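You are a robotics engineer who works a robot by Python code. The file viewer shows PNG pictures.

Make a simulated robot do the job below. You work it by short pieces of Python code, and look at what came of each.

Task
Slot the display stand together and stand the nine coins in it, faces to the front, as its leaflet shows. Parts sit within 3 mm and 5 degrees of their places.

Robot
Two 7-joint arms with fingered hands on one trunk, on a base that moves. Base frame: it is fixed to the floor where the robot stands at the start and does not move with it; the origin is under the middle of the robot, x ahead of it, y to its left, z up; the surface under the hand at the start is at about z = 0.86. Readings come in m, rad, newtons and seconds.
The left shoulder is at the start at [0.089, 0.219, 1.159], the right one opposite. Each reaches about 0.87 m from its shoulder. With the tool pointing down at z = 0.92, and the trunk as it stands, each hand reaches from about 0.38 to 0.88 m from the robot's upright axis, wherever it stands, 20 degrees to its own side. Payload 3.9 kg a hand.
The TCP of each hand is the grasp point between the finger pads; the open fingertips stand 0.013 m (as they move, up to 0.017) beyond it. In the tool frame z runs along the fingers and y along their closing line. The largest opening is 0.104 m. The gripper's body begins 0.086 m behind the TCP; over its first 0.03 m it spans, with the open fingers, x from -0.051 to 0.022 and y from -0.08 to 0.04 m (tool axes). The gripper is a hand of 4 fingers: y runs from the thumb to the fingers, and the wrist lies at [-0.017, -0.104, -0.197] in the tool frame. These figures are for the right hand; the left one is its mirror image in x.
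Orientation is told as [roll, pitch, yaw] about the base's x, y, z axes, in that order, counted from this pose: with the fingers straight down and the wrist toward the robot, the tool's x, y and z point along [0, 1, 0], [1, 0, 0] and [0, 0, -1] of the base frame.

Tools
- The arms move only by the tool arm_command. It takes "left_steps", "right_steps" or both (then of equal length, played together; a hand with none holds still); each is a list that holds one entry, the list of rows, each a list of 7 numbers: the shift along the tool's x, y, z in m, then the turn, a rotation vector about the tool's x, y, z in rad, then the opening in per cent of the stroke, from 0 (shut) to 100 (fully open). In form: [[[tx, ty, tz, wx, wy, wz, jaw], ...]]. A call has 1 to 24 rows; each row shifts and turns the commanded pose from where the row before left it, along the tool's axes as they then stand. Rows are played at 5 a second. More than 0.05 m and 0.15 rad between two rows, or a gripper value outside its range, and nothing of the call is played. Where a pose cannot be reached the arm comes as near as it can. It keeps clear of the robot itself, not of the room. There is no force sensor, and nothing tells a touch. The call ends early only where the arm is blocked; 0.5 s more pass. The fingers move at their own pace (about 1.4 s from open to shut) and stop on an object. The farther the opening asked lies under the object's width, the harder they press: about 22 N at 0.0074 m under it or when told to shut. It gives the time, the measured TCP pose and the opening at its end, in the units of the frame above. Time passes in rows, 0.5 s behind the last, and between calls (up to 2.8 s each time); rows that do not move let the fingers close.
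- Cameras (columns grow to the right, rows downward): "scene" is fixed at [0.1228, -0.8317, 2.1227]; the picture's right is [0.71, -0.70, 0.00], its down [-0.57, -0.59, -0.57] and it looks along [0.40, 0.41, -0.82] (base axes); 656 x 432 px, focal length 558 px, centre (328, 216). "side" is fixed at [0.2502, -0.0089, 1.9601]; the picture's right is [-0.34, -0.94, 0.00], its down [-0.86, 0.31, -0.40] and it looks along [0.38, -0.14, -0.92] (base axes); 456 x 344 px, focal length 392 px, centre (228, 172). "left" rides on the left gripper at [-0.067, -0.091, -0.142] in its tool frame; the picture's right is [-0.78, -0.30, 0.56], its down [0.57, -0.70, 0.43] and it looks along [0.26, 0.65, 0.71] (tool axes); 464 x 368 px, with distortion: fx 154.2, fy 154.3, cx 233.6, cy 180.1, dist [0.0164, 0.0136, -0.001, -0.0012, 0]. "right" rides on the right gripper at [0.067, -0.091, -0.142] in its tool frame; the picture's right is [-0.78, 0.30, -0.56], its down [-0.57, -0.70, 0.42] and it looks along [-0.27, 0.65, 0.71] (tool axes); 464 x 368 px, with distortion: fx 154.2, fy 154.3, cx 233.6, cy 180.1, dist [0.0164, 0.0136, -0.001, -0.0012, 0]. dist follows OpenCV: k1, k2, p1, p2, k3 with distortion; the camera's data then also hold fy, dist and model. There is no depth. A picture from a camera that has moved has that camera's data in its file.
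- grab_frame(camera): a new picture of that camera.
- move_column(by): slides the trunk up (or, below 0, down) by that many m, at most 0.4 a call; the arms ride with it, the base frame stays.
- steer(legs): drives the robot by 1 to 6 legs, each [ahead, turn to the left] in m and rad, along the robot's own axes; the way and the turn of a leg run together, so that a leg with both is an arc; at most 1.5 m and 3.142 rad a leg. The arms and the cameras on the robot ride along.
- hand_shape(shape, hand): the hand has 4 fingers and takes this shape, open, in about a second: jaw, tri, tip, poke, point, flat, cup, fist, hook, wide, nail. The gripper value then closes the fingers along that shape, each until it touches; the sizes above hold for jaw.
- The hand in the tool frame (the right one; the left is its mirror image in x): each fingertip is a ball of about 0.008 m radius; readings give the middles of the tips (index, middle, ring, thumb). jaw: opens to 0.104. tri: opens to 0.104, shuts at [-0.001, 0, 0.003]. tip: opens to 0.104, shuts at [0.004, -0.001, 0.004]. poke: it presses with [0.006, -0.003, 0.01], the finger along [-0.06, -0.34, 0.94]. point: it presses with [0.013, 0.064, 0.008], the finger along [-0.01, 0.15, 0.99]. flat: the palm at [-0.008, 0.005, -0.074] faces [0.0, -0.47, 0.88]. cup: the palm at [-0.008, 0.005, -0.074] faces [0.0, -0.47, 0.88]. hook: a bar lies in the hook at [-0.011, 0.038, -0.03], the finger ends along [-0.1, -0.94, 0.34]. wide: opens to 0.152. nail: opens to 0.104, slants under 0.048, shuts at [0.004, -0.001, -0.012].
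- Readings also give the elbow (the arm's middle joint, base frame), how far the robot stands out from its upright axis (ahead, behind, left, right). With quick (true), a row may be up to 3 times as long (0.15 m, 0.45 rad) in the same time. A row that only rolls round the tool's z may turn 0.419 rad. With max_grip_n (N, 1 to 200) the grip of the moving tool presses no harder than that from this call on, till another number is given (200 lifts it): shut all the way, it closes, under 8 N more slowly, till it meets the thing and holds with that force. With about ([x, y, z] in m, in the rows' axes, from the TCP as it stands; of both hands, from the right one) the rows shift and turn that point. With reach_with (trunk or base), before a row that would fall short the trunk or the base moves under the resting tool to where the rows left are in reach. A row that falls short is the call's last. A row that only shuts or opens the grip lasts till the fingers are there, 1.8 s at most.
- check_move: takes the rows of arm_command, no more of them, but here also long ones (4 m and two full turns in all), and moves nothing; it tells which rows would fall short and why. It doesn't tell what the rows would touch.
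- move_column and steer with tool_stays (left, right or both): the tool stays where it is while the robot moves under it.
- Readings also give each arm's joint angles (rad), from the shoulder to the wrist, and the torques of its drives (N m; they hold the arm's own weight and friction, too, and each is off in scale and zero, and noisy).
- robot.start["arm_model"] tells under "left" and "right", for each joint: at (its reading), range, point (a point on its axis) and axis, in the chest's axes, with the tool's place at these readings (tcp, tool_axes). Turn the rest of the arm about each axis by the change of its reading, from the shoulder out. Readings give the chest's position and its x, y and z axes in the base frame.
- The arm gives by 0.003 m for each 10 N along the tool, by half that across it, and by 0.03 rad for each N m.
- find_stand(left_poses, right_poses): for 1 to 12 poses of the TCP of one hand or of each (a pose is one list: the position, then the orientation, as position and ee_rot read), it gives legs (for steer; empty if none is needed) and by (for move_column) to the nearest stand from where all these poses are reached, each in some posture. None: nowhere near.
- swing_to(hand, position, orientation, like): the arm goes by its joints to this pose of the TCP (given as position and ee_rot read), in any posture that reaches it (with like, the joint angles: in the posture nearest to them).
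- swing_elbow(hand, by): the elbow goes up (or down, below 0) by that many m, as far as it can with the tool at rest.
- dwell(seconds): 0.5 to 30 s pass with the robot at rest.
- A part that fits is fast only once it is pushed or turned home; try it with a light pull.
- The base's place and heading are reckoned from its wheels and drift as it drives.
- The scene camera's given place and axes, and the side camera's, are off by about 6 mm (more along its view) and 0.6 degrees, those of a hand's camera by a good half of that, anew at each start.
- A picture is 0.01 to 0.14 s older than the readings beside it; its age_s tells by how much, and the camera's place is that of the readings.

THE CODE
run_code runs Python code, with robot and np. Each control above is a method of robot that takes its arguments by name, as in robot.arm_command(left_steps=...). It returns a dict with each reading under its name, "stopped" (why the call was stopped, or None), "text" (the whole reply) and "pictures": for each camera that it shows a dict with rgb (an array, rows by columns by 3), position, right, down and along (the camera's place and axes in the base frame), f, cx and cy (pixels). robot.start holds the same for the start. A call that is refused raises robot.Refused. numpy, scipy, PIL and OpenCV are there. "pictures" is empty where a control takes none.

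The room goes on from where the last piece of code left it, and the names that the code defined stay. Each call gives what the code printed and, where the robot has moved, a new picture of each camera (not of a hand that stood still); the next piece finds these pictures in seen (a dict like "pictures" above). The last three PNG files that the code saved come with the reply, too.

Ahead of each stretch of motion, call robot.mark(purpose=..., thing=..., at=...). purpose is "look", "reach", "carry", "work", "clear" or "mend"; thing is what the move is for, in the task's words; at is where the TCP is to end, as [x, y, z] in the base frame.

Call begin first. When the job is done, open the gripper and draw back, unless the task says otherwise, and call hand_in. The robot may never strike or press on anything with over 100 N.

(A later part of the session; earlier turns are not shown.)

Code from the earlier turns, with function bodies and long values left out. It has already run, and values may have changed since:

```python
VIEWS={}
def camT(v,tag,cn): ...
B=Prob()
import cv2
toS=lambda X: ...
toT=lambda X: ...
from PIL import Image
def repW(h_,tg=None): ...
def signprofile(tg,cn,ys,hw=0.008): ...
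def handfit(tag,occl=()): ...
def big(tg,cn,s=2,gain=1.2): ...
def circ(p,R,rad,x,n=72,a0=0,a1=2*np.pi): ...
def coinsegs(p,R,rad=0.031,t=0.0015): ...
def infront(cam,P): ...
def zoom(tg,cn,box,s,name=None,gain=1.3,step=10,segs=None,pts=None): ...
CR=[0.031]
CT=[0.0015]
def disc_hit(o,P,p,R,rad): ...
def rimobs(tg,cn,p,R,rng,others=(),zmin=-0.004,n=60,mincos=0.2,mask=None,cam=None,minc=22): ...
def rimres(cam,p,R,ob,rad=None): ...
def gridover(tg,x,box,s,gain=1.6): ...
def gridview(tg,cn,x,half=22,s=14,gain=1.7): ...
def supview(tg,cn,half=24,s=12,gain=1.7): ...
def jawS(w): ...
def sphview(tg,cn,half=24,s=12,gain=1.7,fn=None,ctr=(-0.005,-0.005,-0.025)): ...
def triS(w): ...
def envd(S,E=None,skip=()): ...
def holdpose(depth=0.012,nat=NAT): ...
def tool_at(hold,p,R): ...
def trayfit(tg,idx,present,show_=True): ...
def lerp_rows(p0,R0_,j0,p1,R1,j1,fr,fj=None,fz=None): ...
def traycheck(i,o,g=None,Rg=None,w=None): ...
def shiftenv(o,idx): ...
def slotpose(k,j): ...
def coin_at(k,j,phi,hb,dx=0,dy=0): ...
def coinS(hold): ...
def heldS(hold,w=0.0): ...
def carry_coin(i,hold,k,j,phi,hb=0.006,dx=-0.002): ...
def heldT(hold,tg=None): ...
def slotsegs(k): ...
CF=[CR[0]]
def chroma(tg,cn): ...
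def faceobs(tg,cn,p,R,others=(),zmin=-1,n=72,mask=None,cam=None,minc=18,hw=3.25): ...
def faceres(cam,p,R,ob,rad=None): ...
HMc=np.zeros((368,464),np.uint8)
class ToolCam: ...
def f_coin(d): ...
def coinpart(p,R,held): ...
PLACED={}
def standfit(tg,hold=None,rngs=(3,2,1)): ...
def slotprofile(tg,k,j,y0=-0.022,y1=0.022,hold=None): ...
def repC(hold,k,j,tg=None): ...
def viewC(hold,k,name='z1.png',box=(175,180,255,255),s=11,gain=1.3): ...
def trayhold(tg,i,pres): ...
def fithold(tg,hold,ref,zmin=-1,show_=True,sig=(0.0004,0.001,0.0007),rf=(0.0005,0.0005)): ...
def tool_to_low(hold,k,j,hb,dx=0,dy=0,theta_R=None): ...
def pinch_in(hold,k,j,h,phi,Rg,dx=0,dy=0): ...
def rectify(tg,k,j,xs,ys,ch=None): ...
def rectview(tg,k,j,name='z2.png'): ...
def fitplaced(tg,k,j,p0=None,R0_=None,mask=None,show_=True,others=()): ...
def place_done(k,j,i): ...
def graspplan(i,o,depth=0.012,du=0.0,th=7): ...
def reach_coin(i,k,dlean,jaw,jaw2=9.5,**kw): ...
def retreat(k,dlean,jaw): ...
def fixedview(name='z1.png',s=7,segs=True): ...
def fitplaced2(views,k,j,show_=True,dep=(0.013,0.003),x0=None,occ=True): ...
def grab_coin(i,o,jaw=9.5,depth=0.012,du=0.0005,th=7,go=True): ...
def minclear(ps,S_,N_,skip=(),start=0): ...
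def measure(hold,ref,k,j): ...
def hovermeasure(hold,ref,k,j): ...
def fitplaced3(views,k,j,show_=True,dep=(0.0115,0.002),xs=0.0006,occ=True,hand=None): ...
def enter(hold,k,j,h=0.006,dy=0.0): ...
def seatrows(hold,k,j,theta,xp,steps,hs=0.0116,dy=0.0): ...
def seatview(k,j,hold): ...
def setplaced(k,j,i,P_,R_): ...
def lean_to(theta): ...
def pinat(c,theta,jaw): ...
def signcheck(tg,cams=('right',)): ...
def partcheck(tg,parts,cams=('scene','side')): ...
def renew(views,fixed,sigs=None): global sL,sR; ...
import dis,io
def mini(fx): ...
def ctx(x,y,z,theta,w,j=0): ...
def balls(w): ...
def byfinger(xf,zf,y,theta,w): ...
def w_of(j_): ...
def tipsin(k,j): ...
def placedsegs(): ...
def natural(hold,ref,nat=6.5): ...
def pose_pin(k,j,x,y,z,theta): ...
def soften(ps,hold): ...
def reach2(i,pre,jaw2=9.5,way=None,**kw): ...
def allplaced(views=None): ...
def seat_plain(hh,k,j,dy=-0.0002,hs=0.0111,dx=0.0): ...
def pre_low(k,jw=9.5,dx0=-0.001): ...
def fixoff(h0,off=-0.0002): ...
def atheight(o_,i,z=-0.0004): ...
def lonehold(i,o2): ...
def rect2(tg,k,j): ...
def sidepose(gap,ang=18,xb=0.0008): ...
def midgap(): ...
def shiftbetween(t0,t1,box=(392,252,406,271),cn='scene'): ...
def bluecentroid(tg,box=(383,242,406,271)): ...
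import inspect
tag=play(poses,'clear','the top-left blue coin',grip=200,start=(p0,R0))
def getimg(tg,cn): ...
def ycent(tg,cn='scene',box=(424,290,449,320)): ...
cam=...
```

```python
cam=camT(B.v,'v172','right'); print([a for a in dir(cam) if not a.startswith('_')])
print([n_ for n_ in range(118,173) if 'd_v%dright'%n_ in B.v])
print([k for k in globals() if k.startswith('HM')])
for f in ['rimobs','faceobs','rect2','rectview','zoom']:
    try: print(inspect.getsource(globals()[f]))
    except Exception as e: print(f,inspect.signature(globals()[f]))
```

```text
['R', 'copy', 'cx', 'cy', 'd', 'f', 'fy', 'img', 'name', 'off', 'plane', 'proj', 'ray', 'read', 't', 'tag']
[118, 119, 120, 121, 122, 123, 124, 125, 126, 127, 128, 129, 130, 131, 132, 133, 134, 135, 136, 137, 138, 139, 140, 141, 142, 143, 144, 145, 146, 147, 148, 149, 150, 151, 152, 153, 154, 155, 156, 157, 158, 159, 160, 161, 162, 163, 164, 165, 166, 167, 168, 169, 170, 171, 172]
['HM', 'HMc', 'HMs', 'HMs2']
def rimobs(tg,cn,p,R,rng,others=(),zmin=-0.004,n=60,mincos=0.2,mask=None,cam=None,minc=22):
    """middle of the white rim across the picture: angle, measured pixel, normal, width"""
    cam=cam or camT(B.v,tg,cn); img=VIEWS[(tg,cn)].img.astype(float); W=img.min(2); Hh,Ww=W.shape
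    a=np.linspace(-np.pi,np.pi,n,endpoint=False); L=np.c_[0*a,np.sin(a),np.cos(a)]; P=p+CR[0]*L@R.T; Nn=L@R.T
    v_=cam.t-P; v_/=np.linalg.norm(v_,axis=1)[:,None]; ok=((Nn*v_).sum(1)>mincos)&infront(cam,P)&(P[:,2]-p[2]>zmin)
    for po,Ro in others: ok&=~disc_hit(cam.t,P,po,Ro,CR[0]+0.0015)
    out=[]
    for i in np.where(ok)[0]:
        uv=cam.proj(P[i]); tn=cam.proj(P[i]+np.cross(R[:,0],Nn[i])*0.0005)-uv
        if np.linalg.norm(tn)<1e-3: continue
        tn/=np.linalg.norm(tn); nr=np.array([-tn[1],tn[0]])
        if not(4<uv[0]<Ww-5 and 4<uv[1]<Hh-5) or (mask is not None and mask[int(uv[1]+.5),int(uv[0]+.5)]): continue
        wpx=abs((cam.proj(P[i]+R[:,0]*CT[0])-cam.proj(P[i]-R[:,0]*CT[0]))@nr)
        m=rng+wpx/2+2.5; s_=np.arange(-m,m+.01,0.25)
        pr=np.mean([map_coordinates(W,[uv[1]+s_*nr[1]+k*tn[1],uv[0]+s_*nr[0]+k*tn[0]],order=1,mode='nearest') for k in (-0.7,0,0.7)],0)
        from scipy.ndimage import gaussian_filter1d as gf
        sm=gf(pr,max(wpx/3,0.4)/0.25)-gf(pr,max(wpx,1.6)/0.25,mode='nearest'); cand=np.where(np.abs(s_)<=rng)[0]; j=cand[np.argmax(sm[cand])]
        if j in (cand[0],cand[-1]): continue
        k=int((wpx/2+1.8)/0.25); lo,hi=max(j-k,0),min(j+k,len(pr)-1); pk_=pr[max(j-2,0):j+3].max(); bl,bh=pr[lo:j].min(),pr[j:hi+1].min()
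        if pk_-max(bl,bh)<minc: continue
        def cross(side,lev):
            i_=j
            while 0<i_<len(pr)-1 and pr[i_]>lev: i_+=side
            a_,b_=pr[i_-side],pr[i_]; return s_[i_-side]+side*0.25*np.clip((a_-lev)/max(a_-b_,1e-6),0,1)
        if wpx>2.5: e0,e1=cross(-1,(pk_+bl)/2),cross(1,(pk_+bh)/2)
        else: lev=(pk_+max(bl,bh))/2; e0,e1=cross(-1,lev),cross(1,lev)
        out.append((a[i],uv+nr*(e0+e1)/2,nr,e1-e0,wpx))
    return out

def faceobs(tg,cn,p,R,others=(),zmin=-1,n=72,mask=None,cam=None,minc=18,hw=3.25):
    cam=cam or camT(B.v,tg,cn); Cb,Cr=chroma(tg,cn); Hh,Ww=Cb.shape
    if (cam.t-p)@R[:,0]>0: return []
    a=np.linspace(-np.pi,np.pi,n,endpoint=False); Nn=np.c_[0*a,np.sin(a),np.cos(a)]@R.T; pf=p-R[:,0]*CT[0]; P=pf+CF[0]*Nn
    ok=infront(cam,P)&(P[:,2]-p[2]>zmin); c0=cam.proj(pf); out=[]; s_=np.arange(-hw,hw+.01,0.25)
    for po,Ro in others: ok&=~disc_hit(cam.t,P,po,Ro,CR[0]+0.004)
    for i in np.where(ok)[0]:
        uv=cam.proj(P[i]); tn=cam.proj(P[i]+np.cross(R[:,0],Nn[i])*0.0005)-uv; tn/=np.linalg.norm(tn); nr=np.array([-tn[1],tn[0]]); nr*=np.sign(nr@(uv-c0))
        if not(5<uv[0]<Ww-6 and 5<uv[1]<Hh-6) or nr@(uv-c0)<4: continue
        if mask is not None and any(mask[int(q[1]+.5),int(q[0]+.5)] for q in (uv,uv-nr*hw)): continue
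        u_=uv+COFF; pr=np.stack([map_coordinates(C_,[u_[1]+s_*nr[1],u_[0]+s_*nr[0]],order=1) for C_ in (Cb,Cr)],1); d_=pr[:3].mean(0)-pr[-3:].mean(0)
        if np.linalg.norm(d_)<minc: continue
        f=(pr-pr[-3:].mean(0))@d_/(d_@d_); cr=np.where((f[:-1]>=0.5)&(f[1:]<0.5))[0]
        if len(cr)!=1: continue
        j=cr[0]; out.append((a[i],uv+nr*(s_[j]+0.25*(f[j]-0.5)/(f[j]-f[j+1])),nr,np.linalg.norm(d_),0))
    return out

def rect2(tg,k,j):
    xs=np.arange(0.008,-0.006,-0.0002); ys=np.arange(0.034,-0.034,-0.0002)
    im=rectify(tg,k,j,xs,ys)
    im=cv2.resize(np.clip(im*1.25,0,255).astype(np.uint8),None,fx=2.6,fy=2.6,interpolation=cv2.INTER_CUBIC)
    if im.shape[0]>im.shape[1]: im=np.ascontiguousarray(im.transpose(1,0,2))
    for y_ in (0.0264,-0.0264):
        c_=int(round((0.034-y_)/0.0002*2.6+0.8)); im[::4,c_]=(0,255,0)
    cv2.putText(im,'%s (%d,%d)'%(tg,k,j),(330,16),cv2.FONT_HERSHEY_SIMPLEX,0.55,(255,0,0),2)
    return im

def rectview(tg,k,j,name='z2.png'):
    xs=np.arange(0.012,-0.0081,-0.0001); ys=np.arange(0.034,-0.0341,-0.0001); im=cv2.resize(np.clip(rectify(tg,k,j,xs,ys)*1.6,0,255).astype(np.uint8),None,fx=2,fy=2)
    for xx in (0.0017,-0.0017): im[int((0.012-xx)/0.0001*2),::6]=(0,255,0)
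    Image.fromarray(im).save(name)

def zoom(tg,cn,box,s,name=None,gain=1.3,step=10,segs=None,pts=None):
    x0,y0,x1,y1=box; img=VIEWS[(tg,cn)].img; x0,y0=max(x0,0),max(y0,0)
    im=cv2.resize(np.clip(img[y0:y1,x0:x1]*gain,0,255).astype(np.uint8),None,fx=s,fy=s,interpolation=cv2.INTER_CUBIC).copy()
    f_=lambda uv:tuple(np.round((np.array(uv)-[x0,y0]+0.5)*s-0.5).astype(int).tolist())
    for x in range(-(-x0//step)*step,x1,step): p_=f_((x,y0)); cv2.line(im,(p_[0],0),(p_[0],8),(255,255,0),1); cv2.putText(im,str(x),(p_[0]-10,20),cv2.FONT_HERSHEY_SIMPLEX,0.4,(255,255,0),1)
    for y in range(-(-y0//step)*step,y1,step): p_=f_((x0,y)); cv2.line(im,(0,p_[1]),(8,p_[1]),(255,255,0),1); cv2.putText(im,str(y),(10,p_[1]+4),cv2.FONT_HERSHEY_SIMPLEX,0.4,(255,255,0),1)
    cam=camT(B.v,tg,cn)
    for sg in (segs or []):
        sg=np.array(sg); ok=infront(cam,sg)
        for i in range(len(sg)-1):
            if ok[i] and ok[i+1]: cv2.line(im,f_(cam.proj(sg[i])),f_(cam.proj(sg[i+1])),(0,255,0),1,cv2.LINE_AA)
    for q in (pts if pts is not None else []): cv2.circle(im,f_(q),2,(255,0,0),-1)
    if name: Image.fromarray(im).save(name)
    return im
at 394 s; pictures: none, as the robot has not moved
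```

```python
good=[]
for n_ in range(126,173):
    tg='v%d'%n_
    cam=camT(B.v,tg,'right')
    p_,Rs_=slotpose(2,-1)
    rel=Rs_.T@(cam.t-p_)*1000
    try:
        buf=io.StringIO()
        import contextlib
        with contextlib.redirect_stdout(buf):
            fitplaced3([(tg,'right',HMc)],2,-1,dep=(0.0113,0.0004))
        print(tg,np.round(rel),buf.getvalue().strip()[16:])
    except Exception as e: print(tg,np.round(rel),'--',str(e)[:40])
```

```text
v126 [-167.  203.  118.] lean 5.2 depth 11.2 side 1.7 x 0.5 border 0.6 centre [-1.9  1.7 20.2] n [(8, 47)] sd [0.6 0.3 0.8 0.7 0.2] rms 0.31
v127 [-278.  490.   87.] lean 0.0 depth 11.3 side 0.0 x 0.0 border 0.6 centre [-0.  -0.  20.3] n [(0, 0)] sd [17.2  0.4  3.   0.6  0.4] rms 0.00
v128 [-281.  490.   65.] lean 0.0 depth 11.3 side 0.0 x 0.0 border 0.6 centre [-0.  -0.  20.3] n [(0, 0)] sd [17.2  0.4  3.   0.6  0.4] rms 0.00
v129 [-179.   71.  156.] lean 4.2 depth 11.3 side 3.5 x 0.1 border 2.0 centre [-1.8  3.5 20.2] n [(4, 19)] sd [1.  0.4 0.6 0.6 0.6] rms 0.87
v130 [-180.   69.  144.] lean 3.4 depth 11.3 side 1.6 x 0.0 border 0.8 centre [-1.5  1.6 20.2] n [(2, 17)] sd [1.2 0.4 0.6 0.6 0.4] rms 0.37
v131 [-181.   68.  138.] lean 3.3 depth 11.3 side 1.9 x 0.1 border 1.1 centre [-1.4  1.9 20.2] n [(6, 17)] sd [1.1 0.4 0.4 0.6 0.4] rms 0.45
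v132 [-181.   68.  138.] lean 3.2 depth 11.3 side 1.8 x 0.1 border 1.1 centre [-1.4  1.8 20.2] n [(5, 17)] sd [1.2 0.4 0.7 0.6 0.5] rms 0.47
v133 [-57. 483.  90.] lean 0.0 depth 11.3 side 0.0 x 0.0 border 0.6 centre [-0.  -0.  20.3] n [(0, 0)] sd [17.2  0.4  3.   0.6  0.4] rms 0.00
v134 [-58. 481.  63.] lean 0.0 depth 11.3 side 0.0 x 0.0 border 0.6 centre [-0.  -0.  20.3] n [(0, 0)] sd [17.2  0.4  3.   0.6  0.4] rms 0.00
v135 [-176.  145.  155.] lean 0.0 depth 11.3 side 0.0 x 0.0 border 0.6 centre [-0.  -0.  20.3] n [(0, 0)] sd [17.2  0.4  3.   0.6  0.4] rms 0.00
v136 [-174.  147.  145.] lean 0.0 depth 11.3 side 0.0 x 0.0 border 0.6 centre [-0.  -0.  20.3] n [(0, 0)] sd [17.2  0.4  3.   0.6  0.4] rms 0.00
v137 [-174.  145.  138.] lean 0.0 depth 11.3 side 0.0 x 0.0 border 0.6 centre [-0.  -0.  20.3] n [(0, 0)] sd [17.2  0.4  3.   0.6  0.4] rms 0.00
v138 [-174.  145.  138.] lean 0.0 depth 11.3 side 0.0 x 0.0 border 0.6 centre [-0.  -0.  20.3] n [(0, 0)] sd [17.2  0.4  3.   0.6  0.4] rms 0.00
v139 [-182.  487.   81.] lean 0.0 depth 11.3 side 0.0 x 0.0 border 0.6 centre [-0.  -0.  20.3] n [(0, 0)] sd [17.2  0.4  3.   0.6  0.4] rms 0.00
v140 [-182.  485.   55.] lean 0.0 depth 11.3 side 0.0 x 0.0 border 0.6 centre [-0.  -0.  20.3] n [(0, 0)] sd [17.2  0.4  3.   0.6  0.4] rms 0.00
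v141 [-177.  220.  157.] lean 0.0 depth 11.3 side 0.0 x 0.0 border 0.6 centre [-0.  -0.  20.3] n [(0, 0)] sd [17.2  0.4  3.   0.6  0.4] rms 0.00
v142 [-179.  214.  148.] lean 0.0 depth 11.3 side 0.0 x 0.0 border 0.6 centre [-0.  -0.  20.3] n [(0, 0)] sd [17.2  0.4  3.   0.6  0.4] rms 0.00
v143 [-178.  214.  143.] lean 0.0 depth 11.3 side 0.0 x 0.0 border 0.6 centre [-0.  -0.  20.3] n [(0, 0)] sd [17.2  0.4  3.   0.6  0.4] rms 0.00
v144 [-178.  214.  143.] lean 0.0 depth 11.3 side 0.0 x 0.0 border 0.6 centre [-0.  -0.  20.3] n [(0, 0)] sd [17.2  0.4  3.   0.6  0.4] rms 0.00
v145 [-96. 484.  90.] lean 0.0 depth 11.3 side 0.0 x 0.0 border 0.6 centre [-0.  -0.  20.3] n [(0, 0)] sd [17.2  0.4  3.   0.6  0.4] rms 0.00
v146 [-96. 482.  65.] lean 0.0 depth 11.3 side 0.0 x 0.0 border 0.6 centre [-0.  -0.  20.3] n [(0, 0)] sd [17.2  0.4  3.   0.6  0.4] rms 0.00
v147 [-236.   73.  122.] lean 2.1 depth 11.4 side 1.2 x -0.0 border 0.6 centre [-1.   1.2 20.1] n [(20, 29)] sd [1.3 0.4 0.3 0.6 0.2] rms 0.39
v148 [-234.   74.  112.] lean 1.5 depth 11.5 side 1.1 x -0.0 border 0.6 centre [-0.7  1.1 20.1] n [(19, 32)] sd [1.4 0.4 0.3 0.6 0.2] rms 0.41
v149 [-235.   74.  105.] lean 1.5 depth 11.4 side 1.2 x -0.0 border 0.7 centre [-0.7  1.2 20.2] n [(16, 35)] sd [1.4 0.4 0.3 0.6 0.2] rms 0.51
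v150 [-235.   74.  105.] lean 1.1 depth 11.4 side 1.1 x -0.0 border 0.7 centre [-0.5  1.1 20.2] n [(17, 35)] sd [1.5 0.4 0.3 0.6 0.2] rms 0.50
v151 [-134.  488.   87.] lean 0.0 depth 11.3 side 0.0 x 0.0 border 0.6 centre [-0.  -0.  20.3] n [(0, 0)] sd [17.2  0.4  3.   0.6  0.4] rms 0.00
v152 [-133.  481.   67.] lean 0.0 depth 11.3 side 0.0 x 0.0 border 0.6 centre [-0.  -0.  20.3] n [(0, 0)] sd [17.2  0.4  3.   0.6  0.4] rms 0.00
v153 [-237.  144.  122.] lean 0.0 depth 11.3 side 0.0 x 0.0 border 0.6 centre [-0.  -0.  20.3] n [(0, 0)] sd [17.2  0.4  3.   0.6  0.4] rms 0.00
v154 [-238.  142.  110.] lean 0.0 depth 11.3 side 0.0 x 0.0 border 0.6 centre [-0.  -0.  20.3] n [(0, 0)] sd [17.2  0.4  3.   0.6  0.4] rms 0.00
v155 [-238.  144.  105.] lean 0.0 depth 11.3 side 0.0 x 0.0 border 0.6 centre [-0.  -0.  20.3] n [(0, 0)] sd [17.2  0.4  3.   0.6  0.4] rms 0.00
v156 [-238.  144.  104.] lean 0.0 depth 11.3 side 0.0 x 0.0 border 0.6 centre [-0.  -0.  20.3] n [(0, 0)] sd [17.2  0.4  3.   0.6  0.4] rms 0.00
v157 [-323.  492.   85.] lean 0.0 depth 11.3 side 0.0 x 0.0 border 0.6 centre [-0.  -0.  20.3] n [(0, 0)] sd [17.2  0.4  3.   0.6  0.4] rms 0.00
v158 [-321.  493.   63.] lean 0.0 depth 11.3 side 0.0 x 0.0 border 0.6 centre [-0.  -0.  20.3] n [(0, 0)] sd [17.2  0.4  3.   0.6  0.4] rms 0.00
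v159 [-235.  222.  121.] lean 0.0 depth 11.3 side 0.0 x 0.0 border 0.6 centre [-0.  -0.  20.3] n [(0, 0)] sd [17.2  0.4  3.   0.6  0.4] rms 0.00
v160 [-241.  212.  115.] lean 0.0 depth 11.3 side 0.0 x 0.0 border 0.6 centre [-0.  -0.  20.3] n [(0, 0)] sd [17.2  0.4  3.   0.6  0.4] rms 0.00
v161 [-242.  211.  111.] lean 0.0 depth 11.3 side 0.0 x 0.0 border 0.6 centre [-0.  -0.  20.3] n [(0, 0)] sd [17.2  0.4  3.   0.6  0.4] rms 0.00
v162 [-241.  211.  106.] lean 0.0 depth 11.3 side 0.0 x 0.0 border 0.6 centre [-0.  -0.  20.3] n [(0, 0)] sd [17.2  0.4  3.   0.6  0.4] rms 0.00
v163 [-241.  210.  106.] lean 0.0 depth 11.3 side 0.0 x 0.0 border 0.6 centre [-0.  -0.  20.3] n [(0, 0)] sd [17.2  0.4  3.   0.6  0.4] rms 0.00
v164 [-169.  271.  117.] lean 3.7 depth 11.3 side 1.2 x 0.1 border 0.6 centre [-1.5  1.2 20.2] n [(0, 17)] sd [1.6 0.4 1.3 0.6 0.3] rms 0.18
v165 [-167.  266.  117.] lean 3.1 depth 11.2 side 0.4 x 0.2 border 0.6 centre [-1.2  0.4 20.3] n [(1, 20)] sd [1.4 0.4 1.2 0.6 0.3] rms 0.79
v166 [-214.  440.  216.] lean 9.4 depth 11.3 side 4.8 x 0.1 border 0.1 centre [-4.   4.8 19.9] n [(5, 6)] sd [3.9 0.4 3.4 0.6 0.8] rms 1.37
v167 [-168.  221.  138.] lean 4.8 depth 11.2 side 1.7 x 0.4 border 0.6 centre [-1.7  1.7 20.3] n [(10, 47)] sd [0.6 0.4 0.8 0.6 0.2] rms 0.29
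v168 [-165.  221.  114.] lean 5.1 depth 11.2 side 1.7 x 0.4 border 0.6 centre [-1.9  1.7 20.3] n [(9, 47)] sd [0.6 0.3 0.9 0.7 0.2] rms 0.24
v169 [-164.  219.  115.] lean 5.0 depth 11.2 side 1.6 x 0.4 border 0.6 centre [-1.8  1.6 20.3] n [(9, 47)] sd [0.6 0.3 0.9 0.7 0.2] rms 0.25
v170 [-163.  220.  112.] lean 5.1 depth 11.1 side 1.6 x 0.5 border 0.6 centre [-1.8  1.6 20.3] n [(9, 47)] sd [0.6 0.3 1.  0.7 0.2] rms 0.27
v171 [-163.  220.  112.] lean 5.2 depth 11.1 side 1.7 x 0.5 border 0.6 centre [-1.9  1.7 20.3] n [(9, 47)] sd [0.6 0.3 0.9 0.7 0.2] rms 0.27
v172 [-216.  441.  217.] lean 5.1 depth 11.3 side -0.2 x -0.0 border -0.0 centre [-2.3 -0.2 20.2] n [(5, 7)] sd [3.5 0.4 2.3 0.6 1. ] rms 1.24
at 394 s; pictures: none, as the robot has not moved
```

```python
print('CT',CT,'CR',CR,'CF',CF)
import contextlib
def fitq(views,k,j,**kw):
    buf=io.StringIO()
    with contextlib.redirect_stdout(buf):
        fitplaced3(views,k,j,**kw)
    return buf.getvalue().strip()[15:]
for (k_,j_),rng_ in [((2,0),range(106,122)),((2,-1),range(119,128)),((1,-1),range(130,135)),((2,1),[162,163,164,165,166,170,171,172])]:
    print('coin',k_,j_)
    for n_ in rng_:
        tg='v%d'%n_
        try:
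            print(' ',tg,'scene',fitq([(tg,'scene',None)],k_,j_,dep=(0.0113,0.0002),occ=False)[:75])
            print(' ',tg,'side ',fitq([(tg,'side',None)],k_,j_,dep=(0.0113,0.0002),occ=False)[:75])
        except Exception as e: print(tg,'--',str(e)[:50])
```

```text
CT [0.0012] CR [np.float64(0.031561848873112995)] CF [np.float64(0.031361848873112996)]
coin 2 0
  v106 scene lean 6.5 depth 11.3 side 0.5 x 0.0 border 0.6 centre [-2.9  0.5 20.1] n [(5
  v106 side  lean 3.2 depth 11.3 side -3.5 x -0.0 border 0.6 centre [-1.5 -3.5 20.2] n [
  v107 scene lean 6.6 depth 11.3 side 1.0 x 0.0 border 0.6 centre [-3.   1.  20.1] n [(4
  v107 side  lean 3.4 depth 11.3 side -3.4 x -0.0 border 0.6 centre [-1.6 -3.4 20.2] n [
  v108 scene lean 6.5 depth 11.3 side 0.5 x 0.0 border 0.6 centre [-2.9  0.5 20.1] n [(5
  v108 side  lean 4.6 depth 11.3 side -3.7 x -0.0 border 0.6 centre [-2.1 -3.7 20.2] n [
  v109 scene lean 6.5 depth 11.3 side 0.4 x 0.0 border 0.6 centre [-2.9  0.4 20.1] n [(5
  v109 side  lean 4.5 depth 11.3 side -3.6 x -0.0 border 0.6 centre [-2.1 -3.6 20.2] n [
  v110 scene lean 0.0 depth 11.3 side 0.0 x 0.0 border 0.6 centre [-0.  -0.  20.3] n [(0
  v110 side  lean 9.1 depth 11.3 side -1.2 x -0.0 border 0.6 centre [-4.1 -1.2 19.9] n [
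  v111 scene lean 0.0 depth 11.3 side 0.0 x 0.0 border 0.6 centre [-0.  -0.  20.3] n [(0
  v111 side  lean 8.0 depth 11.3 side -3.3 x -0.0 border 0.6 centre [-3.6 -3.3 20. ] n [
  v112 scene lean 3.0 depth 11.3 side 0.7 x -0.0 border 0.6 centre [-1.4  0.7 20.2] n [(
  v112 side  lean 4.0 depth 11.3 side 0.0 x 0.0 border 0.6 centre [-1.8  0.  20.2] n [(8
  v113 scene lean 0.9 depth 11.3 side 0.9 x -0.0 border 0.6 centre [-0.4  0.9 20.3] n [(
  v113 side  lean 1.6 depth 11.3 side 0.0 x 0.0 border 0.6 centre [-0.7  0.  20.3] n [(7
  v114 scene lean -3.2 depth 11.3 side 0.3 x -0.0 border 0.6 centre [ 1.4  0.3 20.2] n [
  v114 side  lean -3.6 depth 11.3 side -1.1 x -0.0 border 0.6 centre [ 1.6 -1.1 20.2] n 
  v115 scene lean -3.3 depth 11.3 side -0.4 x -0.0 border 0.6 centre [ 1.5 -0.4 20.2] n 
  v115 side  lean -2.9 depth 11.3 side -0.7 x -0.0 border 0.6 centre [ 1.3 -0.7 20.2] n 
  v116 scene lean -3.2 depth 11.3 side -0.3 x -0.0 border 0.6 centre [ 1.4 -0.3 20.2] n 
  v116 side  lean -2.8 depth 11.3 side -0.8 x -0.0 border 0.6 centre [ 1.2 -0.8 20.2] n 
  v117 scene lean -3.3 depth 11.3 side -0.4 x -0.0 border 0.6 centre [ 1.5 -0.4 20.2] n 
  v117 side  lean -3.0 depth 11.3 side -1.0 x -0.0 border 0.6 centre [ 1.3 -1.  20.2] n 
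  v118 scene lean -3.3 depth 11.3 side -0.2 x -0.0 border 0.6 centre [ 1.5 -0.2 20.2] n 
  v118 side  lean -2.8 depth 11.3 side -0.7 x -0.0 border 0.6 centre [ 1.2 -0.7 20.2] n 
  v119 scene lean -3.7 depth 11.3 side -0.1 x 0.0 border 0.6 centre [ 1.7 -0.1 20.2] n [
  v119 side  lean -3.0 depth 11.3 side -0.6 x -0.0 border 0.6 centre [ 1.3 -0.6 20.2] n 
  v120 scene lean 2.0 depth 11.3 side 0.1 x -0.0 border 0.6 centre [-0.9  0.1 20.2] n [(
  v120 side  lean 1.5 depth 11.3 side -1.2 x -0.0 border 0.6 centre [-0.7 -1.2 20.3] n [
  v121 scene lean 1.1 depth 11.3 side 0.4 x -0.1 border 0.6 centre [-0.5  0.4 20.3] n [(
  v121 side  lean 1.2 depth 11.3 side -1.1 x -0.0 border 0.6 centre [-0.6 -1.1 20.3] n [
coin 2 -1
  v119 scene  lean 2.6 depth 11.3 side 2.0 x -0.1 border 0.6 centre [-1.3  2.  20.2] n [
  v119 side   lean 3.0 depth 11.3 side 1.2 x -0.0 border 0.6 centre [-1.3  1.2 20.2] n [
  v120 scene  lean 2.7 depth 11.3 side 2.0 x -0.1 border 0.6 centre [-1.3  2.  20.2] n [
  v120 side   lean 3.4 depth 11.3 side 0.9 x -0.0 border 0.6 centre [-1.6  0.9 20.2] n [
  v121 scene  lean 2.9 depth 11.3 side 1.6 x -0.1 border 0.6 centre [-1.4  1.6 20.2] n [
  v121 side   lean 3.1 depth 11.3 side -0.8 x -0.1 border 0.6 centre [-1.5 -0.8 20.2] n 
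  v122 scene  lean 2.9 depth 11.3 side 1.7 x -0.1 border 0.6 centre [-1.4  1.7 20.2] n [
  v122 side   lean 3.1 depth 11.3 side -0.8 x -0.1 border 0.6 centre [-1.5 -0.8 20.2] n 
  v123 scene  lean 3.0 depth 11.3 side 1.7 x -0.1 border 0.6 centre [-1.5  1.7 20.2] n [
  v123 side   lean 3.1 depth 11.3 side -1.1 x -0.1 border 0.6 centre [-1.5 -1.1 20.2] n 
  v124 scene  lean 2.9 depth 11.3 side 1.6 x -0.1 border 0.6 centre [-1.4  1.6 20.2] n [
  v124 side   lean 3.1 depth 11.3 side -0.5 x -0.1 border 0.6 centre [-1.5 -0.5 20.2] n 
  v125 scene  lean 3.4 depth 11.3 side 1.6 x -0.1 border 0.6 centre [-1.7  1.6 20.2] n [
  v125 side   lean 3.3 depth 11.3 side -0.8 x -0.1 border 0.6 centre [-1.6 -0.8 20.2] n 
  v126 scene  lean 5.4 depth 11.3 side 2.8 x -0.2 border 0.6 centre [-2.6  2.8 20.1] n [
  v126 side   lean 5.4 depth 11.3 side 0.1 x -0.1 border 0.6 centre [-2.5  0.1 20.1] n [
  v127 scene  lean 5.4 depth 11.3 side 2.8 x -0.2 border 0.6 centre [-2.6  2.8 20.1] n [
  v127 side   lean 5.5 depth 11.3 side 0.2 x -0.1 border 0.6 centre [-2.6  0.2 20.1] n [
coin 1 -1
  v130 scene  lean -0.7 depth 11.3 side 2.7 x -0.0 border 0.6 centre [ 0.3  2.7 20.3] n 
  v130 side   lean -1.5 depth 11.3 side -0.9 x -0.0 border 0.6 centre [ 0.7 -0.9 20.3] n
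  v131 scene  lean 1.4 depth 11.3 side 2.2 x -0.0 border 0.6 centre [-0.6  2.2 20.3] n [
  v131 side   lean 2.9 depth 11.3 side -1.6 x -0.0 border 0.6 centre [-1.3 -1.6 20.2] n 
  v132 scene  lean 4.2 depth 11.3 side 0.5 x -0.0 border 0.6 centre [-1.9  0.5 20.2] n [
  v132 side   lean 4.3 depth 11.3 side -2.5 x -0.1 border 0.6 centre [-2.  -2.5 20.2] n 
  v133 scene  lean 4.7 depth 11.3 side 0.3 x -0.1 border 0.6 centre [-2.2  0.3 20.2] n [
  v133 side   lean 4.8 depth 11.3 side -1.6 x -0.1 border 0.6 centre [-2.2 -1.6 20.2] n 
  v134 scene  lean 4.7 depth 11.3 side 0.3 x -0.1 border 0.6 centre [-2.2  0.3 20.2] n [
  v134 side   lean 4.8 depth 11.3 side -1.6 x -0.1 border 0.6 centre [-2.2 -1.6 20.2] n 
coin 2 1
  v162 scene lean 4.4 depth 11.3 side 2.2 x -0.1 border 0.6 centre [-2.1  2.2 20.2] n [(
  v162 side  lean 4.4 depth 11.3 side 1.1 x -0.0 border 0.6 centre [-2.   1.1 20.2] n [(
  v163 scene lean 4.4 depth 11.3 side 2.2 x -0.1 border 0.6 centre [-2.1  2.2 20.2] n [(
  v163 side  lean 4.4 depth 11.3 side 1.1 x -0.0 border 0.6 centre [-2.   1.1 20.2] n [(
  v164 scene lean 4.6 depth 11.3 side 1.1 x -0.1 border 0.6 centre [-2.2  1.1 20.2] n [(
  v164 side  lean 0.0 depth 11.3 side 0.0 x 0.0 border 0.6 centre [-0.   0.  20.3] n [(0
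  v165 scene lean 4.9 depth 11.3 side 0.9 x -0.1 border 0.6 centre [-2.3  0.9 20.2] n [(
  v165 side  lean 0.0 depth 11.3 side 0.0 x 0.0 border 0.6 centre [-0.   0.  20.3] n [(0
  v166 scene lean 4.6 depth 11.3 side 2.1 x -0.1 border 0.6 centre [-2.2  2.1 20.2] n [(
  v166 side  lean 4.5 depth 11.3 side 0.9 x -0.0 border 0.6 centre [-2.1  0.9 20.2] n [(
  v170 scene lean 1.6 depth 11.3 side 0.4 x -0.0 border 0.6 centre [-0.7  0.4 20.3] n [(
  v170 side  lean 2.6 depth 11.3 side 0.1 x 0.0 border 0.6 centre [-1.2  0.1 20.2] n [(6
  v171 scene lean 2.7 depth 11.3 side 0.3 x -0.0 border 0.6 centre [-1.2  0.3 20.2] n [(
  v171 side  lean 2.5 depth 11.3 side 0.0 x -0.0 border 0.6 centre [-1.1  0.  20.2] n [(
  v172 scene lean 3.6 depth 11.3 side 0.9 x -0.1 border 0.6 centre [-1.7  0.9 20.2] n [(
  v172 side  lean 3.7 depth 11.3 side -0.2 x -0.0 border 0.6 centre [-1.7 -0.2 20.2] n [
at 394 s; pictures: none, as the robot has not moved
```

```python
for (k_,j_),tags_ in [((2,-1),[126,167,168,169,170,171]),((2,0),[126,129,130,131,132,147,148,149,150,164,165,167,168,169,170,171]),((1,-1),[141,142,143,144,164,165,167,168,169,170,171,135,136,137,138]),((1,0),[141,142,143,144,147,148,149,150,164,165,167,168,170,171]),((0,-1),[153,159,160,161,162,164,165,167,170]),((1,1),[147,148,149,150,153,154,155,164,165,167,170])]:
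    print('coin',k_,j_)
    for n_ in tags_:
        tg='v%d'%n_
        try:
            t_=fitq([(tg,'right',HMc)],k_,j_,dep=(0.0113,0.0003),xs=0.004)
            if '(0, 0)' in t_.split('n [')[-1]: continue
            print(' ',tg,t_)
        except Exception as e: print(tg,'--',str(e)[:50])
```

```text
.1] n [(9, 47)] sd [0.7 0.3 1.1 1.  0.2] rms 0.19
  v170  lean 5.6 depth 11.3 side 0.4 x 1.8 border 0.6 centre [-0.8  0.4 20.1] n [(9, 47)] sd [0.7 0.3 1.1 1.  0.2] rms 0.20
  v171  lean 5.7 depth 11.3 side 0.5 x 1.7 border 0.6 centre [-0.9  0.5 20.1] n [(9, 47)] sd [0.7 0.3 1.1 1.  0.2] rms 0.21
coin 2 0
  v126 lean -1.1 depth 11.2 side -1.7 x -0.0 border 0.4 centre [ 0.5 -1.7 20.4] n [(7, 34)] sd [1.2 0.3 0.6 1.1 0.2] rms 0.30
  v129 lean 1.4 depth 11.3 side -1.3 x 1.4 border 0.2 centre [ 0.8 -1.3 20.2] n [(20, 47)] sd [1.3 0.3 0.2 1.3 0.2] rms 0.53
  v130 lean 1.4 depth 11.4 side -1.2 x 1.6 border 0.2 centre [ 0.9 -1.2 20.1] n [(23, 47)] sd [1.4 0.3 0.1 1.3 0.2] rms 0.49
  v131 lean 0.8 depth 11.5 side -1.2 x 1.2 border 0.2 centre [ 0.8 -1.2 20. ] n [(25, 47)] sd [1.5 0.4 0.1 1.4 0.2] rms 0.62
  v132 lean 1.1 depth 11.5 side -1.2 x 1.4 border 0.2 centre [ 0.9 -1.2 20. ] n [(25, 47)] sd [1.4 0.4 0.1 1.4 0.2] rms 0.63
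  v147 lean -0.3 depth 11.4 side -1.1 x 1.3 border 0.2 centre [ 1.4 -1.1 20.1] n [(11, 47)] sd [2.9 0.3 0.2 2.2 0.2] rms 0.40
  v148 lean -1.4 depth 11.3 side -1.1 x 0.7 border 0.3 centre [ 1.3 -1.1 20.3] n [(7, 47)] sd [3.3 0.3 0.2 2.3 0.2] rms 0.37
  v149 lean -3.9 depth 10.5 side -1.0 x -1.4 border 0.7 centre [ 0.4 -1.  21. ] n [(6, 47)] sd [4.9 0.7 0.2 2.6 0.2] rms 0.62
  v150 lean -3.8 depth 10.7 side -1.0 x -1.0 border 0.6 centre [ 0.8 -1.  20.8] n [(5, 47)] sd [4.6 0.6 0.2 2.5 0.2] rms 0.56
  v164 lean 0.7 depth 11.4 side -1.7 x 0.3 border 0.3 centre [ 0.  -1.7 20.2] n [(7, 28)] sd [1.  0.3 1.4 1.5 0.3] rms 0.52
  v165 lean 0.4 depth 11.4 side -1.3 x -0.1 border 0.3 centre [-0.3 -1.3 20.2] n [(8, 32)] sd [1.  0.3 1.2 1.3 0.2] rms 0.45
  v167 lean -0.6 depth 11.3 side -1.4 x -0.1 border 0.3 centre [ 0.2 -1.4 20.3] n [(13, 43)] sd [1.  0.3 0.5 1.  0.2] rms 0.70
  v168 lean -0.6 depth 11.2 side -1.2 x -0.1 border 0.4 centre [ 0.1 -1.2 20.4] n [(4, 29)] sd [1.3 0.3 0.8 1.1 0.2] rms 0.80
  v169 lean -1.1 depth 11.2 side -1.5 x -0.1 border 0.3 centre [ 0.4 -1.5 20.3] n [(2, 29)] sd [1.4 0.3 0.7 1.1 0.2] rms 0.22
  v170 lean -0.5 depth 11.1 side -1.2 x 0.1 border 0.3 centre [ 0.3 -1.2 20.4] n [(4, 29)] sd [1.3 0.3 0.8 1.1 0.2] rms 0.73
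  v171 lean -0.5 depth 11.0 side -0.8 x -0.3 border 0.3 centre [-0.1 -0.8 20.5] n [(5, 29)] sd [1.3 0.4 0.9 1.2 0.2] rms 0.98
coin 1 -1
  v141  lean 2.9 depth 11.5 side -1.7 x -0.7 border 0.5 centre [-2.  -1.7 20.1] n [(28, 47)] sd [0.8 0.4 0.8 0.8 0.3] rms 0.93
  v142  lean 3.1 depth 11.5 side -1.9 x -0.3 border 0.5 centre [-1.7 -1.9 20. ] n [(28, 47)] sd [0.7 0.4 0.8 0.8 0.3] rms 0.94
  v143  lean 3.1 depth 11.5 side -1.9 x -0.4 border 0.5 centre [-1.8 -1.9 20. ] n [(27, 47)] sd [0.7 0.4 0.9 0.8 0.3] rms 0.91
  v144  lean 3.0 depth 11.5 side -1.9 x -0.5 border 0.5 centre [-1.8 -1.9 20. ] n [(27, 47)] sd [0.7 0.4 0.9 0.8 0.3] rms 0.94
  v164  lean 4.6 depth 11.2 side -1.4 x 0.6 border 0.3 centre [-1.5 -1.4 20.2] n [(13, 47)] sd [0.4 0.3 1.  0.5 0.2] rms 0.52
  v165  lean 4.7 depth 11.3 side -1.4 x 0.6 border 0.3 centre [-1.5 -1.4 20.2] n [(15, 47)] sd [0.4 0.3 1.  0.5 0.2] rms 0.69
  v167  lean 4.7 depth 11.3 side -2.2 x 1.0 border 0.2 centre [-1.1 -2.2 20.2] n [(17, 47)] sd [0.4 0.3 0.7 0.5 0.2] rms 0.69
  v168  lean 4.7 depth 11.3 side -2.1 x 1.0 border 0.3 centre [-1.2 -2.1 20.2] n [(14, 47)] sd [0.4 0.3 0.8 0.5 0.2] rms 0.68
  v169  lean 4.8 depth 11.3 side -2.2 x 1.0 border 0.3 centre [-1.2 -2.2 20.2] n [(14, 47)] sd [0.4 0.3 0.8 0.5 0.2] rms 0.66
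  v170  lean 4.8 depth 11.3 side -2.3 x 1.1 border 0.3 centre [-1.1 -2.3 20.2] n [(15, 47)] sd [0.4 0.3 0.8 0.5 0.2] rms 0.73
  v171  lean 4.8 depth 11.3 side -2.1 x 1.0 border 0.3 centre [-1.2 -2.1 20.2] n [(15, 47)] sd [0.4 0.3 0.8 0.5 0.2] rms 0.72
  v135  lean 4.7 depth 11.4 side -1.7 x 1.0 border 0.5 centre [-1.1 -1.7 20.1] n [(14, 33)] sd [0.8 0.3 0.5 0.8 0.2] rms 0.65
  v136  lean 4.7 depth 11.3 side -1.6 x 1.2 border 0.5 centre [-0.9 -1.6 20.2] n [(11, 32)] sd [0.8 0.3 0.6 0.8 0.3] rms 0.59
  v137  lean 4.4 depth 11.3 side -1.7 x 1.0 border 0.7 centre [-1.  -1.7 20.2] n [(8, 28)] sd [0.8 0.3 0.6 0.8 0.3] rms 0.46
  v138  lean 4.3 depth 11.3 side -1.6 x 0.9 border 0.7 centre [-1.  -1.6 20.2] n [(8, 29)] sd [0.8 0.3 0.6 0.8 0.3] rms 0.51
coin 1 0
  v141 lean 1.3 depth 11.4 side -0.4 x 1.2 border 0.6 centre [ 0.6 -0.4 20.1] n [(14, 32)] sd [0.9 0.3 0.5 0.8 0.2] rms 0.46
  v142 lean 1.2 depth 11.4 side -0.2 x 1.4 border 0.5 centre [ 0.8 -0.2 20.2] n [(14, 34)] sd [0.8 0.3 0.4 0.8 0.2] rms 0.36
  v143 lean 1.3 depth 11.3 side 0.0 x 1.3 border 0.5 centre [ 0.8  0.  20.2] n [(12, 32)] sd [0.8 0.3 0.5 0.7 0.2] rms 0.25
  v144 lean 1.1 depth 11.4 side -0.1 x 1.3 border 0.6 centre [ 0.8 -0.1 20.2] n [(13, 32)] sd [0.8 0.3 0.4 0.7 0.2] rms 0.29
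  v147 lean -1.4 depth 11.5 side 0.9 x 0.4 border 0.4 centre [ 1.   0.9 20. ] n [(27, 47)] sd [1.4 0.4 0.1 1.3 0.2] rms 0.36
  v148 lean -1.8 depth 11.5 side 0.9 x 0.3 border 0.4 centre [ 1.1  0.9 20.1] n [(25, 47)] sd [1.5 0.3 0.1 1.3 0.2] rms 0.37
  v149 lean -2.1 depth 11.6 side 0.9 x 0.4 border 0.3 centre [ 1.3  0.9 20. ] n [(25, 47)] sd [1.5 0.4 0.1 1.3 0.2] rms 0.37
  v150 lean -2.2 depth 11.6 side 0.9 x 0.3 border 0.3 centre [ 1.3  0.9 20. ] n [(25, 47)] sd [1.5 0.4 0.1 1.3 0.2] rms 0.37
  v164 lean -0.1 depth 12.0 side -2.0 x 1.1 border 0.5 centre [ 1.2 -2.  19.5] n [(26, 47)] sd [0.5 0.7 1.3 0.9 0.2] rms 0.72
  v165 lean -0.2 depth 12.2 side -2.1 x 1.3 border 0.4 centre [ 1.4 -2.1 19.3] n [(27, 47)] sd [0.5 0.8 1.4 0.9 0.2] rms 0.75
  v167 lean 0.5 depth 11.8 side -1.5 x 1.7 border 0.3 centre [ 1.4 -1.5 19.8] n [(29, 47)] sd [0.5 0.6 0.7 0.6 0.2] rms 0.60
  v168 lean 0.1 depth 12.1 side -1.9 x 1.7 border 0.4 centre [ 1.6 -1.9 19.5] n [(28, 47)] sd [0.5 0.6 0.8 0.7 0.2] rms 0.68
  v170 lean 0.2 depth 11.9 side -1.9 x 1.7 border 0.4 centre [ 1.6 -1.9 19.7] n [(28, 47)] sd [0.5 0.5 0.7 0.7 0.2] rms 0.66
  v171 lean 0.4 depth 12.0 side -2.0 x 1.9 border 0.4 centre [ 1.7 -2.  19.6] n [(28, 47)] sd [0.5 0.6 0.8 0.7 0.2] rms 0.67
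coin 0 -1
  v153  lean 0.4 depth 11.4 side -1.0 x 0.8 border 0.5 centre [ 0.6 -1.  20.2] n [(11, 30)] sd [0.9 0.3 0.4 0.8 0.2] rms 0.39
  v159  lean -0.9 depth 11.4 side -1.2 x -0.6 border 0.5 centre [-0.2 -1.2 20.1] n [(24, 47)] sd [0.7 0.3 0.8 0.8 0.3] rms 0.59
  v160  lean -0.9 depth 11.5 side -1.8 x -0.2 border 0.6 centre [ 0.1 -1.8 20.1] n [(26, 47)] sd [0.7 0.4 0.8 0.8 0.2] rms 0.66
  v161  lean -0.6 depth 11.5 side -2.1 x 0.1 border 0.6 centre [ 0.3 -2.1 20.1] n [(26, 47)] sd [0.7 0.4 0.8 0.8 0.2] rms 0.64
  v162  lean -0.6 depth 11.5 side -2.2 x 0.2 border 0.7 centre [ 0.4 -2.2 20.1] n [(26, 47)] sd [0.7 0.3 0.7 0.7 0.2] rms 0.68
coin 1 1
  v147 lean 1.2 depth 12.5 side 2.8 x 3.8 border 0.5 centre [ 3.3  2.8 19.1] n [(28, 47)] sd [0.9 0.6 0.4 1.2 0.2] rms 0.73
  v148 lean 1.7 depth 12.0 side 2.6 x 3.8 border 0.6 centre [ 3.1  2.6 19.5] n [(27, 47)] sd [0.9 0.5 0.4 1.1 0.2] rms 0.57
  v149 lean 1.6 depth 12.2 side 2.9 x 4.2 border 0.5 centre [ 3.5  2.9 19.3] n [(28, 47)] sd [1.  0.5 0.4 1.1 0.2] rms 0.68
  v150 lean 1.7 depth 12.2 side 2.8 x 4.2 border 0.5 centre [ 3.4  2.8 19.3] n [(28, 47)] sd [1.  0.5 0.4 1.1 0.2] rms 0.71
  v153 lean 3.4 depth 11.6 side 1.5 x 4.7 border 0.5 centre [ 3.2  1.5 19.9] n [(28, 47)] sd [1.3 0.4 0.1 1.4 0.2] rms 0.49
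  v154 lean 3.5 depth 11.7 side 1.5 x 5.0 border 0.5 centre [ 3.5  1.5 19.9] n [(27, 47)] sd [1.4 0.5 0.1 1.4 0.2] rms 0.51
  v155 lean 3.6 depth 11.5 side 1.5 x 4.9 border 0.5 centre [ 3.3  1.5 20. ] n [(26, 47)] sd [1.4 0.4 0.1 1.4 0.2] rms 0.47
  v164 lean 1.2 depth 13.2 side -1.8 x 3.6 border 0.2 centre [ 3.1 -1.8 18.4] n [(29, 47)] sd [0.7 0.7 0.7 0.9 0.2] rms 0.90
  v165 lean 1.0 depth 12.7 side -1.5 x 3.4 border 0.3 centre [ 3.  -1.5 18.8] n [(29, 47)] sd [0.6 0.6 0.6 0.8 0.2] rms 0.71
  v167 lean 1.0 depth 12.3 side -0.0 x 2.8 border 0.4 centre [ 2.4 -0.  19.3] n [(29, 47)] sd [0.6 0.7 0.4 0.8 0.2] rms 0.65
  v170 lean 1.2 depth 12.1 side -0.1 x 3.0 border 0.3 centre [ 2.5 -0.1 19.4] n [(28, 47)] sd [0.6 0.5 0.3 0.7 0.1] rms 0.56
at 394 s; pictures: none, as the robot has not moved
```

```python
out=[]
for cn in ['scene','side']:
    a_=robot.start['pictures'][cn]['rgb']; b_=robot.grab_frame(camera=cn)
    LASTF=b_
    b_=b_['pictures'][cn]['rgb']
    df=np.clip(np.abs(cv2.GaussianBlur(a_,(0,0),0.8).astype(int)-cv2.GaussianBlur(b_,(0,0),0.8).astype(int))*3,0,255).astype(np.uint8)
    row=np.hstack([a_,b_,df]); out.append(cv2.resize(row,(1968,int(row.shape[0]*1968/row.shape[1]))))
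Image.fromarray(np.vstack(out)).save('z1.png')
print({k:LASTF.get(k) for k in ['time','right_width','left_width','right_position','left_position']})
zoom(tag,'side',(240,5,420,200),7,name='z2.png',gain=1.1)
```

```text
{'time': None, 'right_width': None, 'left_width': None, 'right_position': None, 'left_position': None}
at 396 s; pictures: z1.png, z2.png
```

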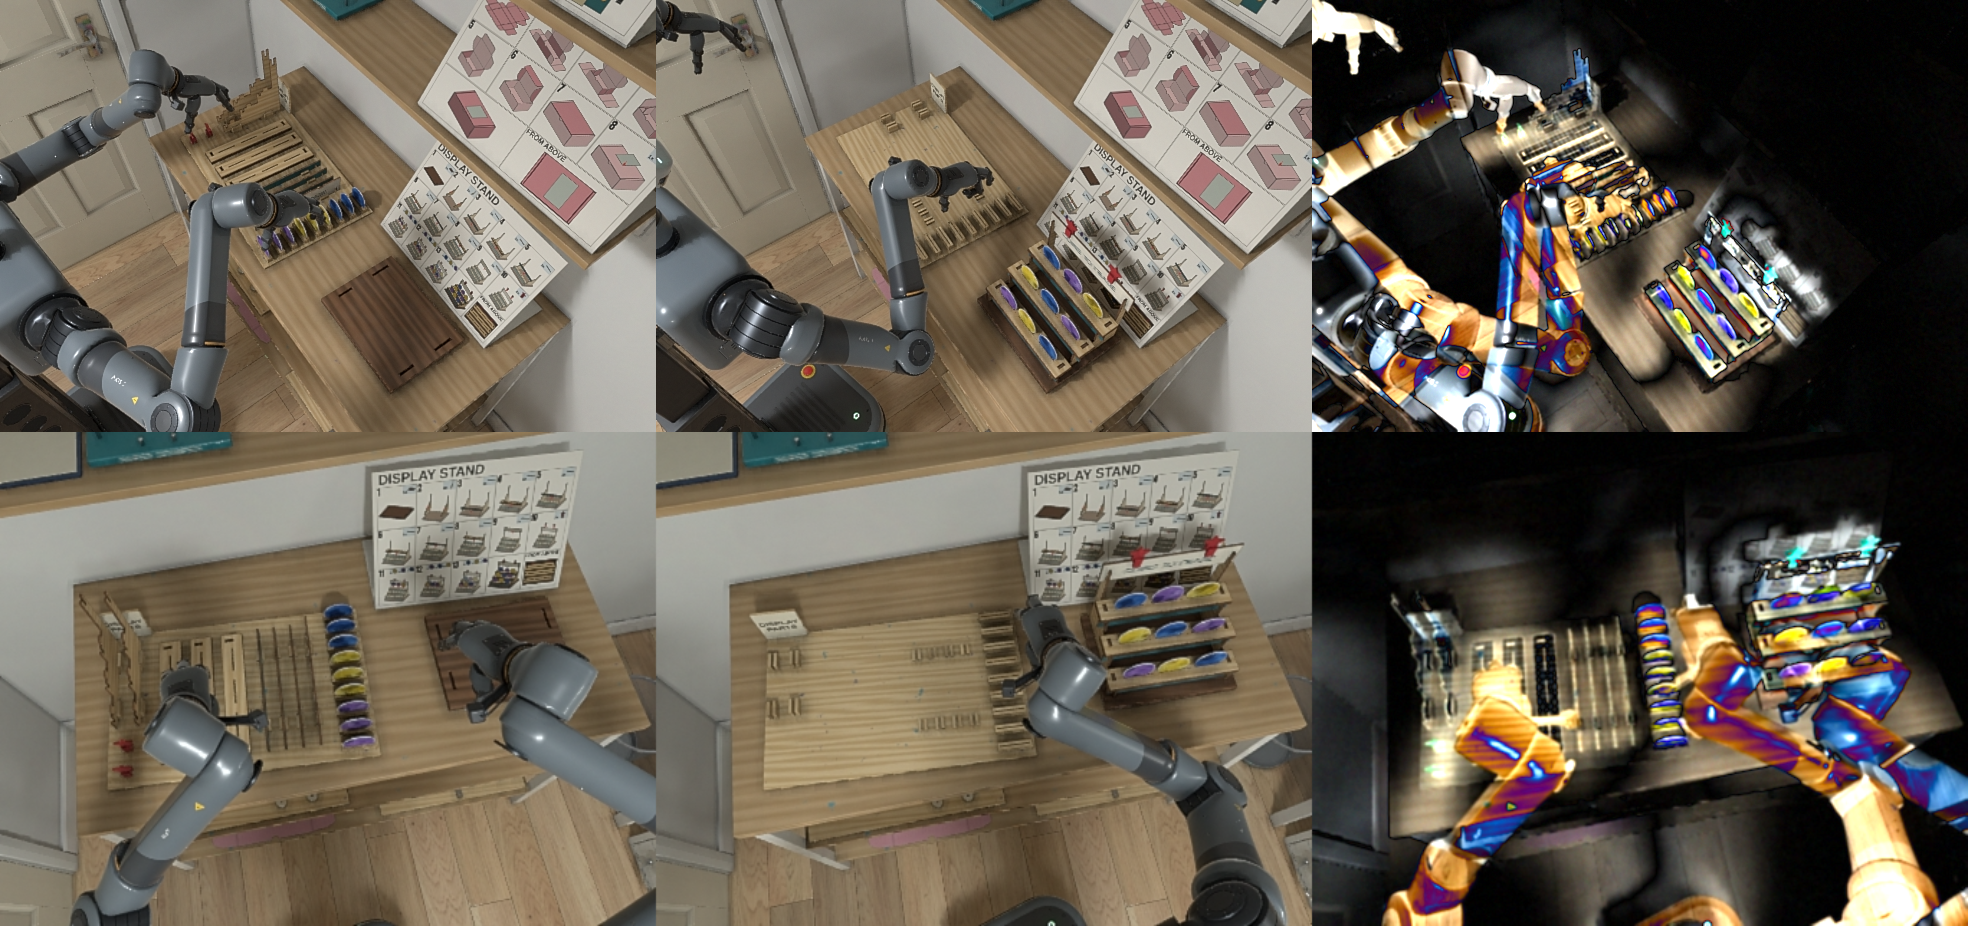

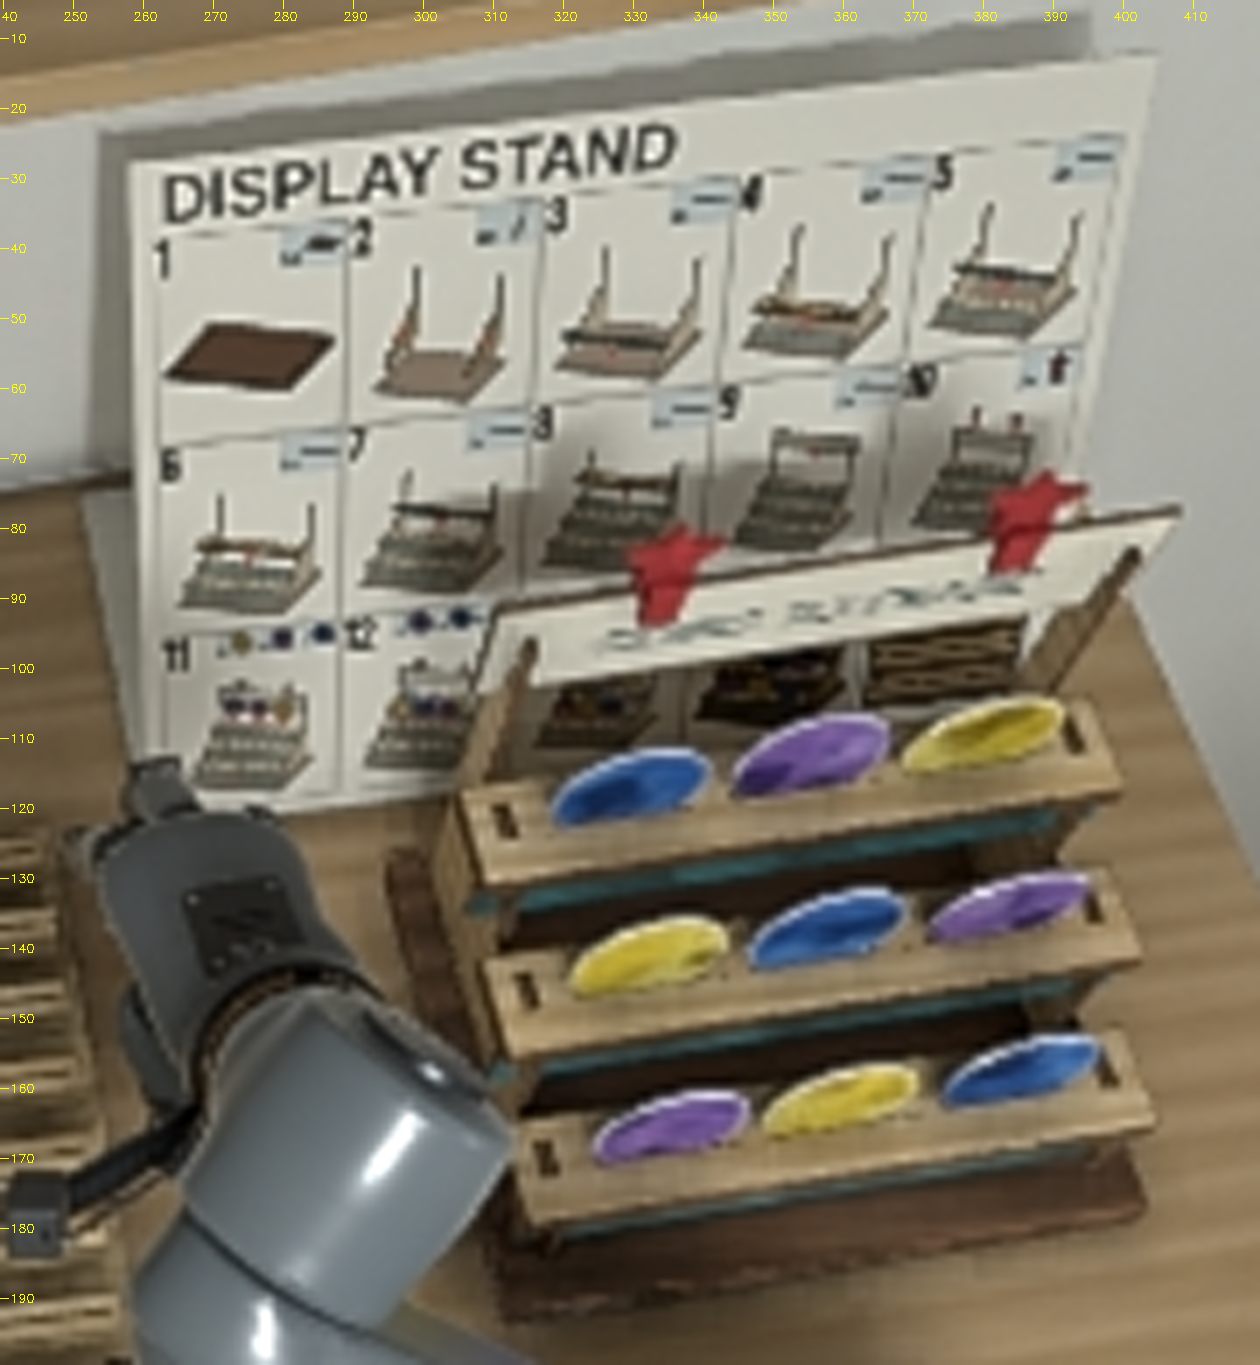

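Request:
hand_in()

```text
Handed in.
```

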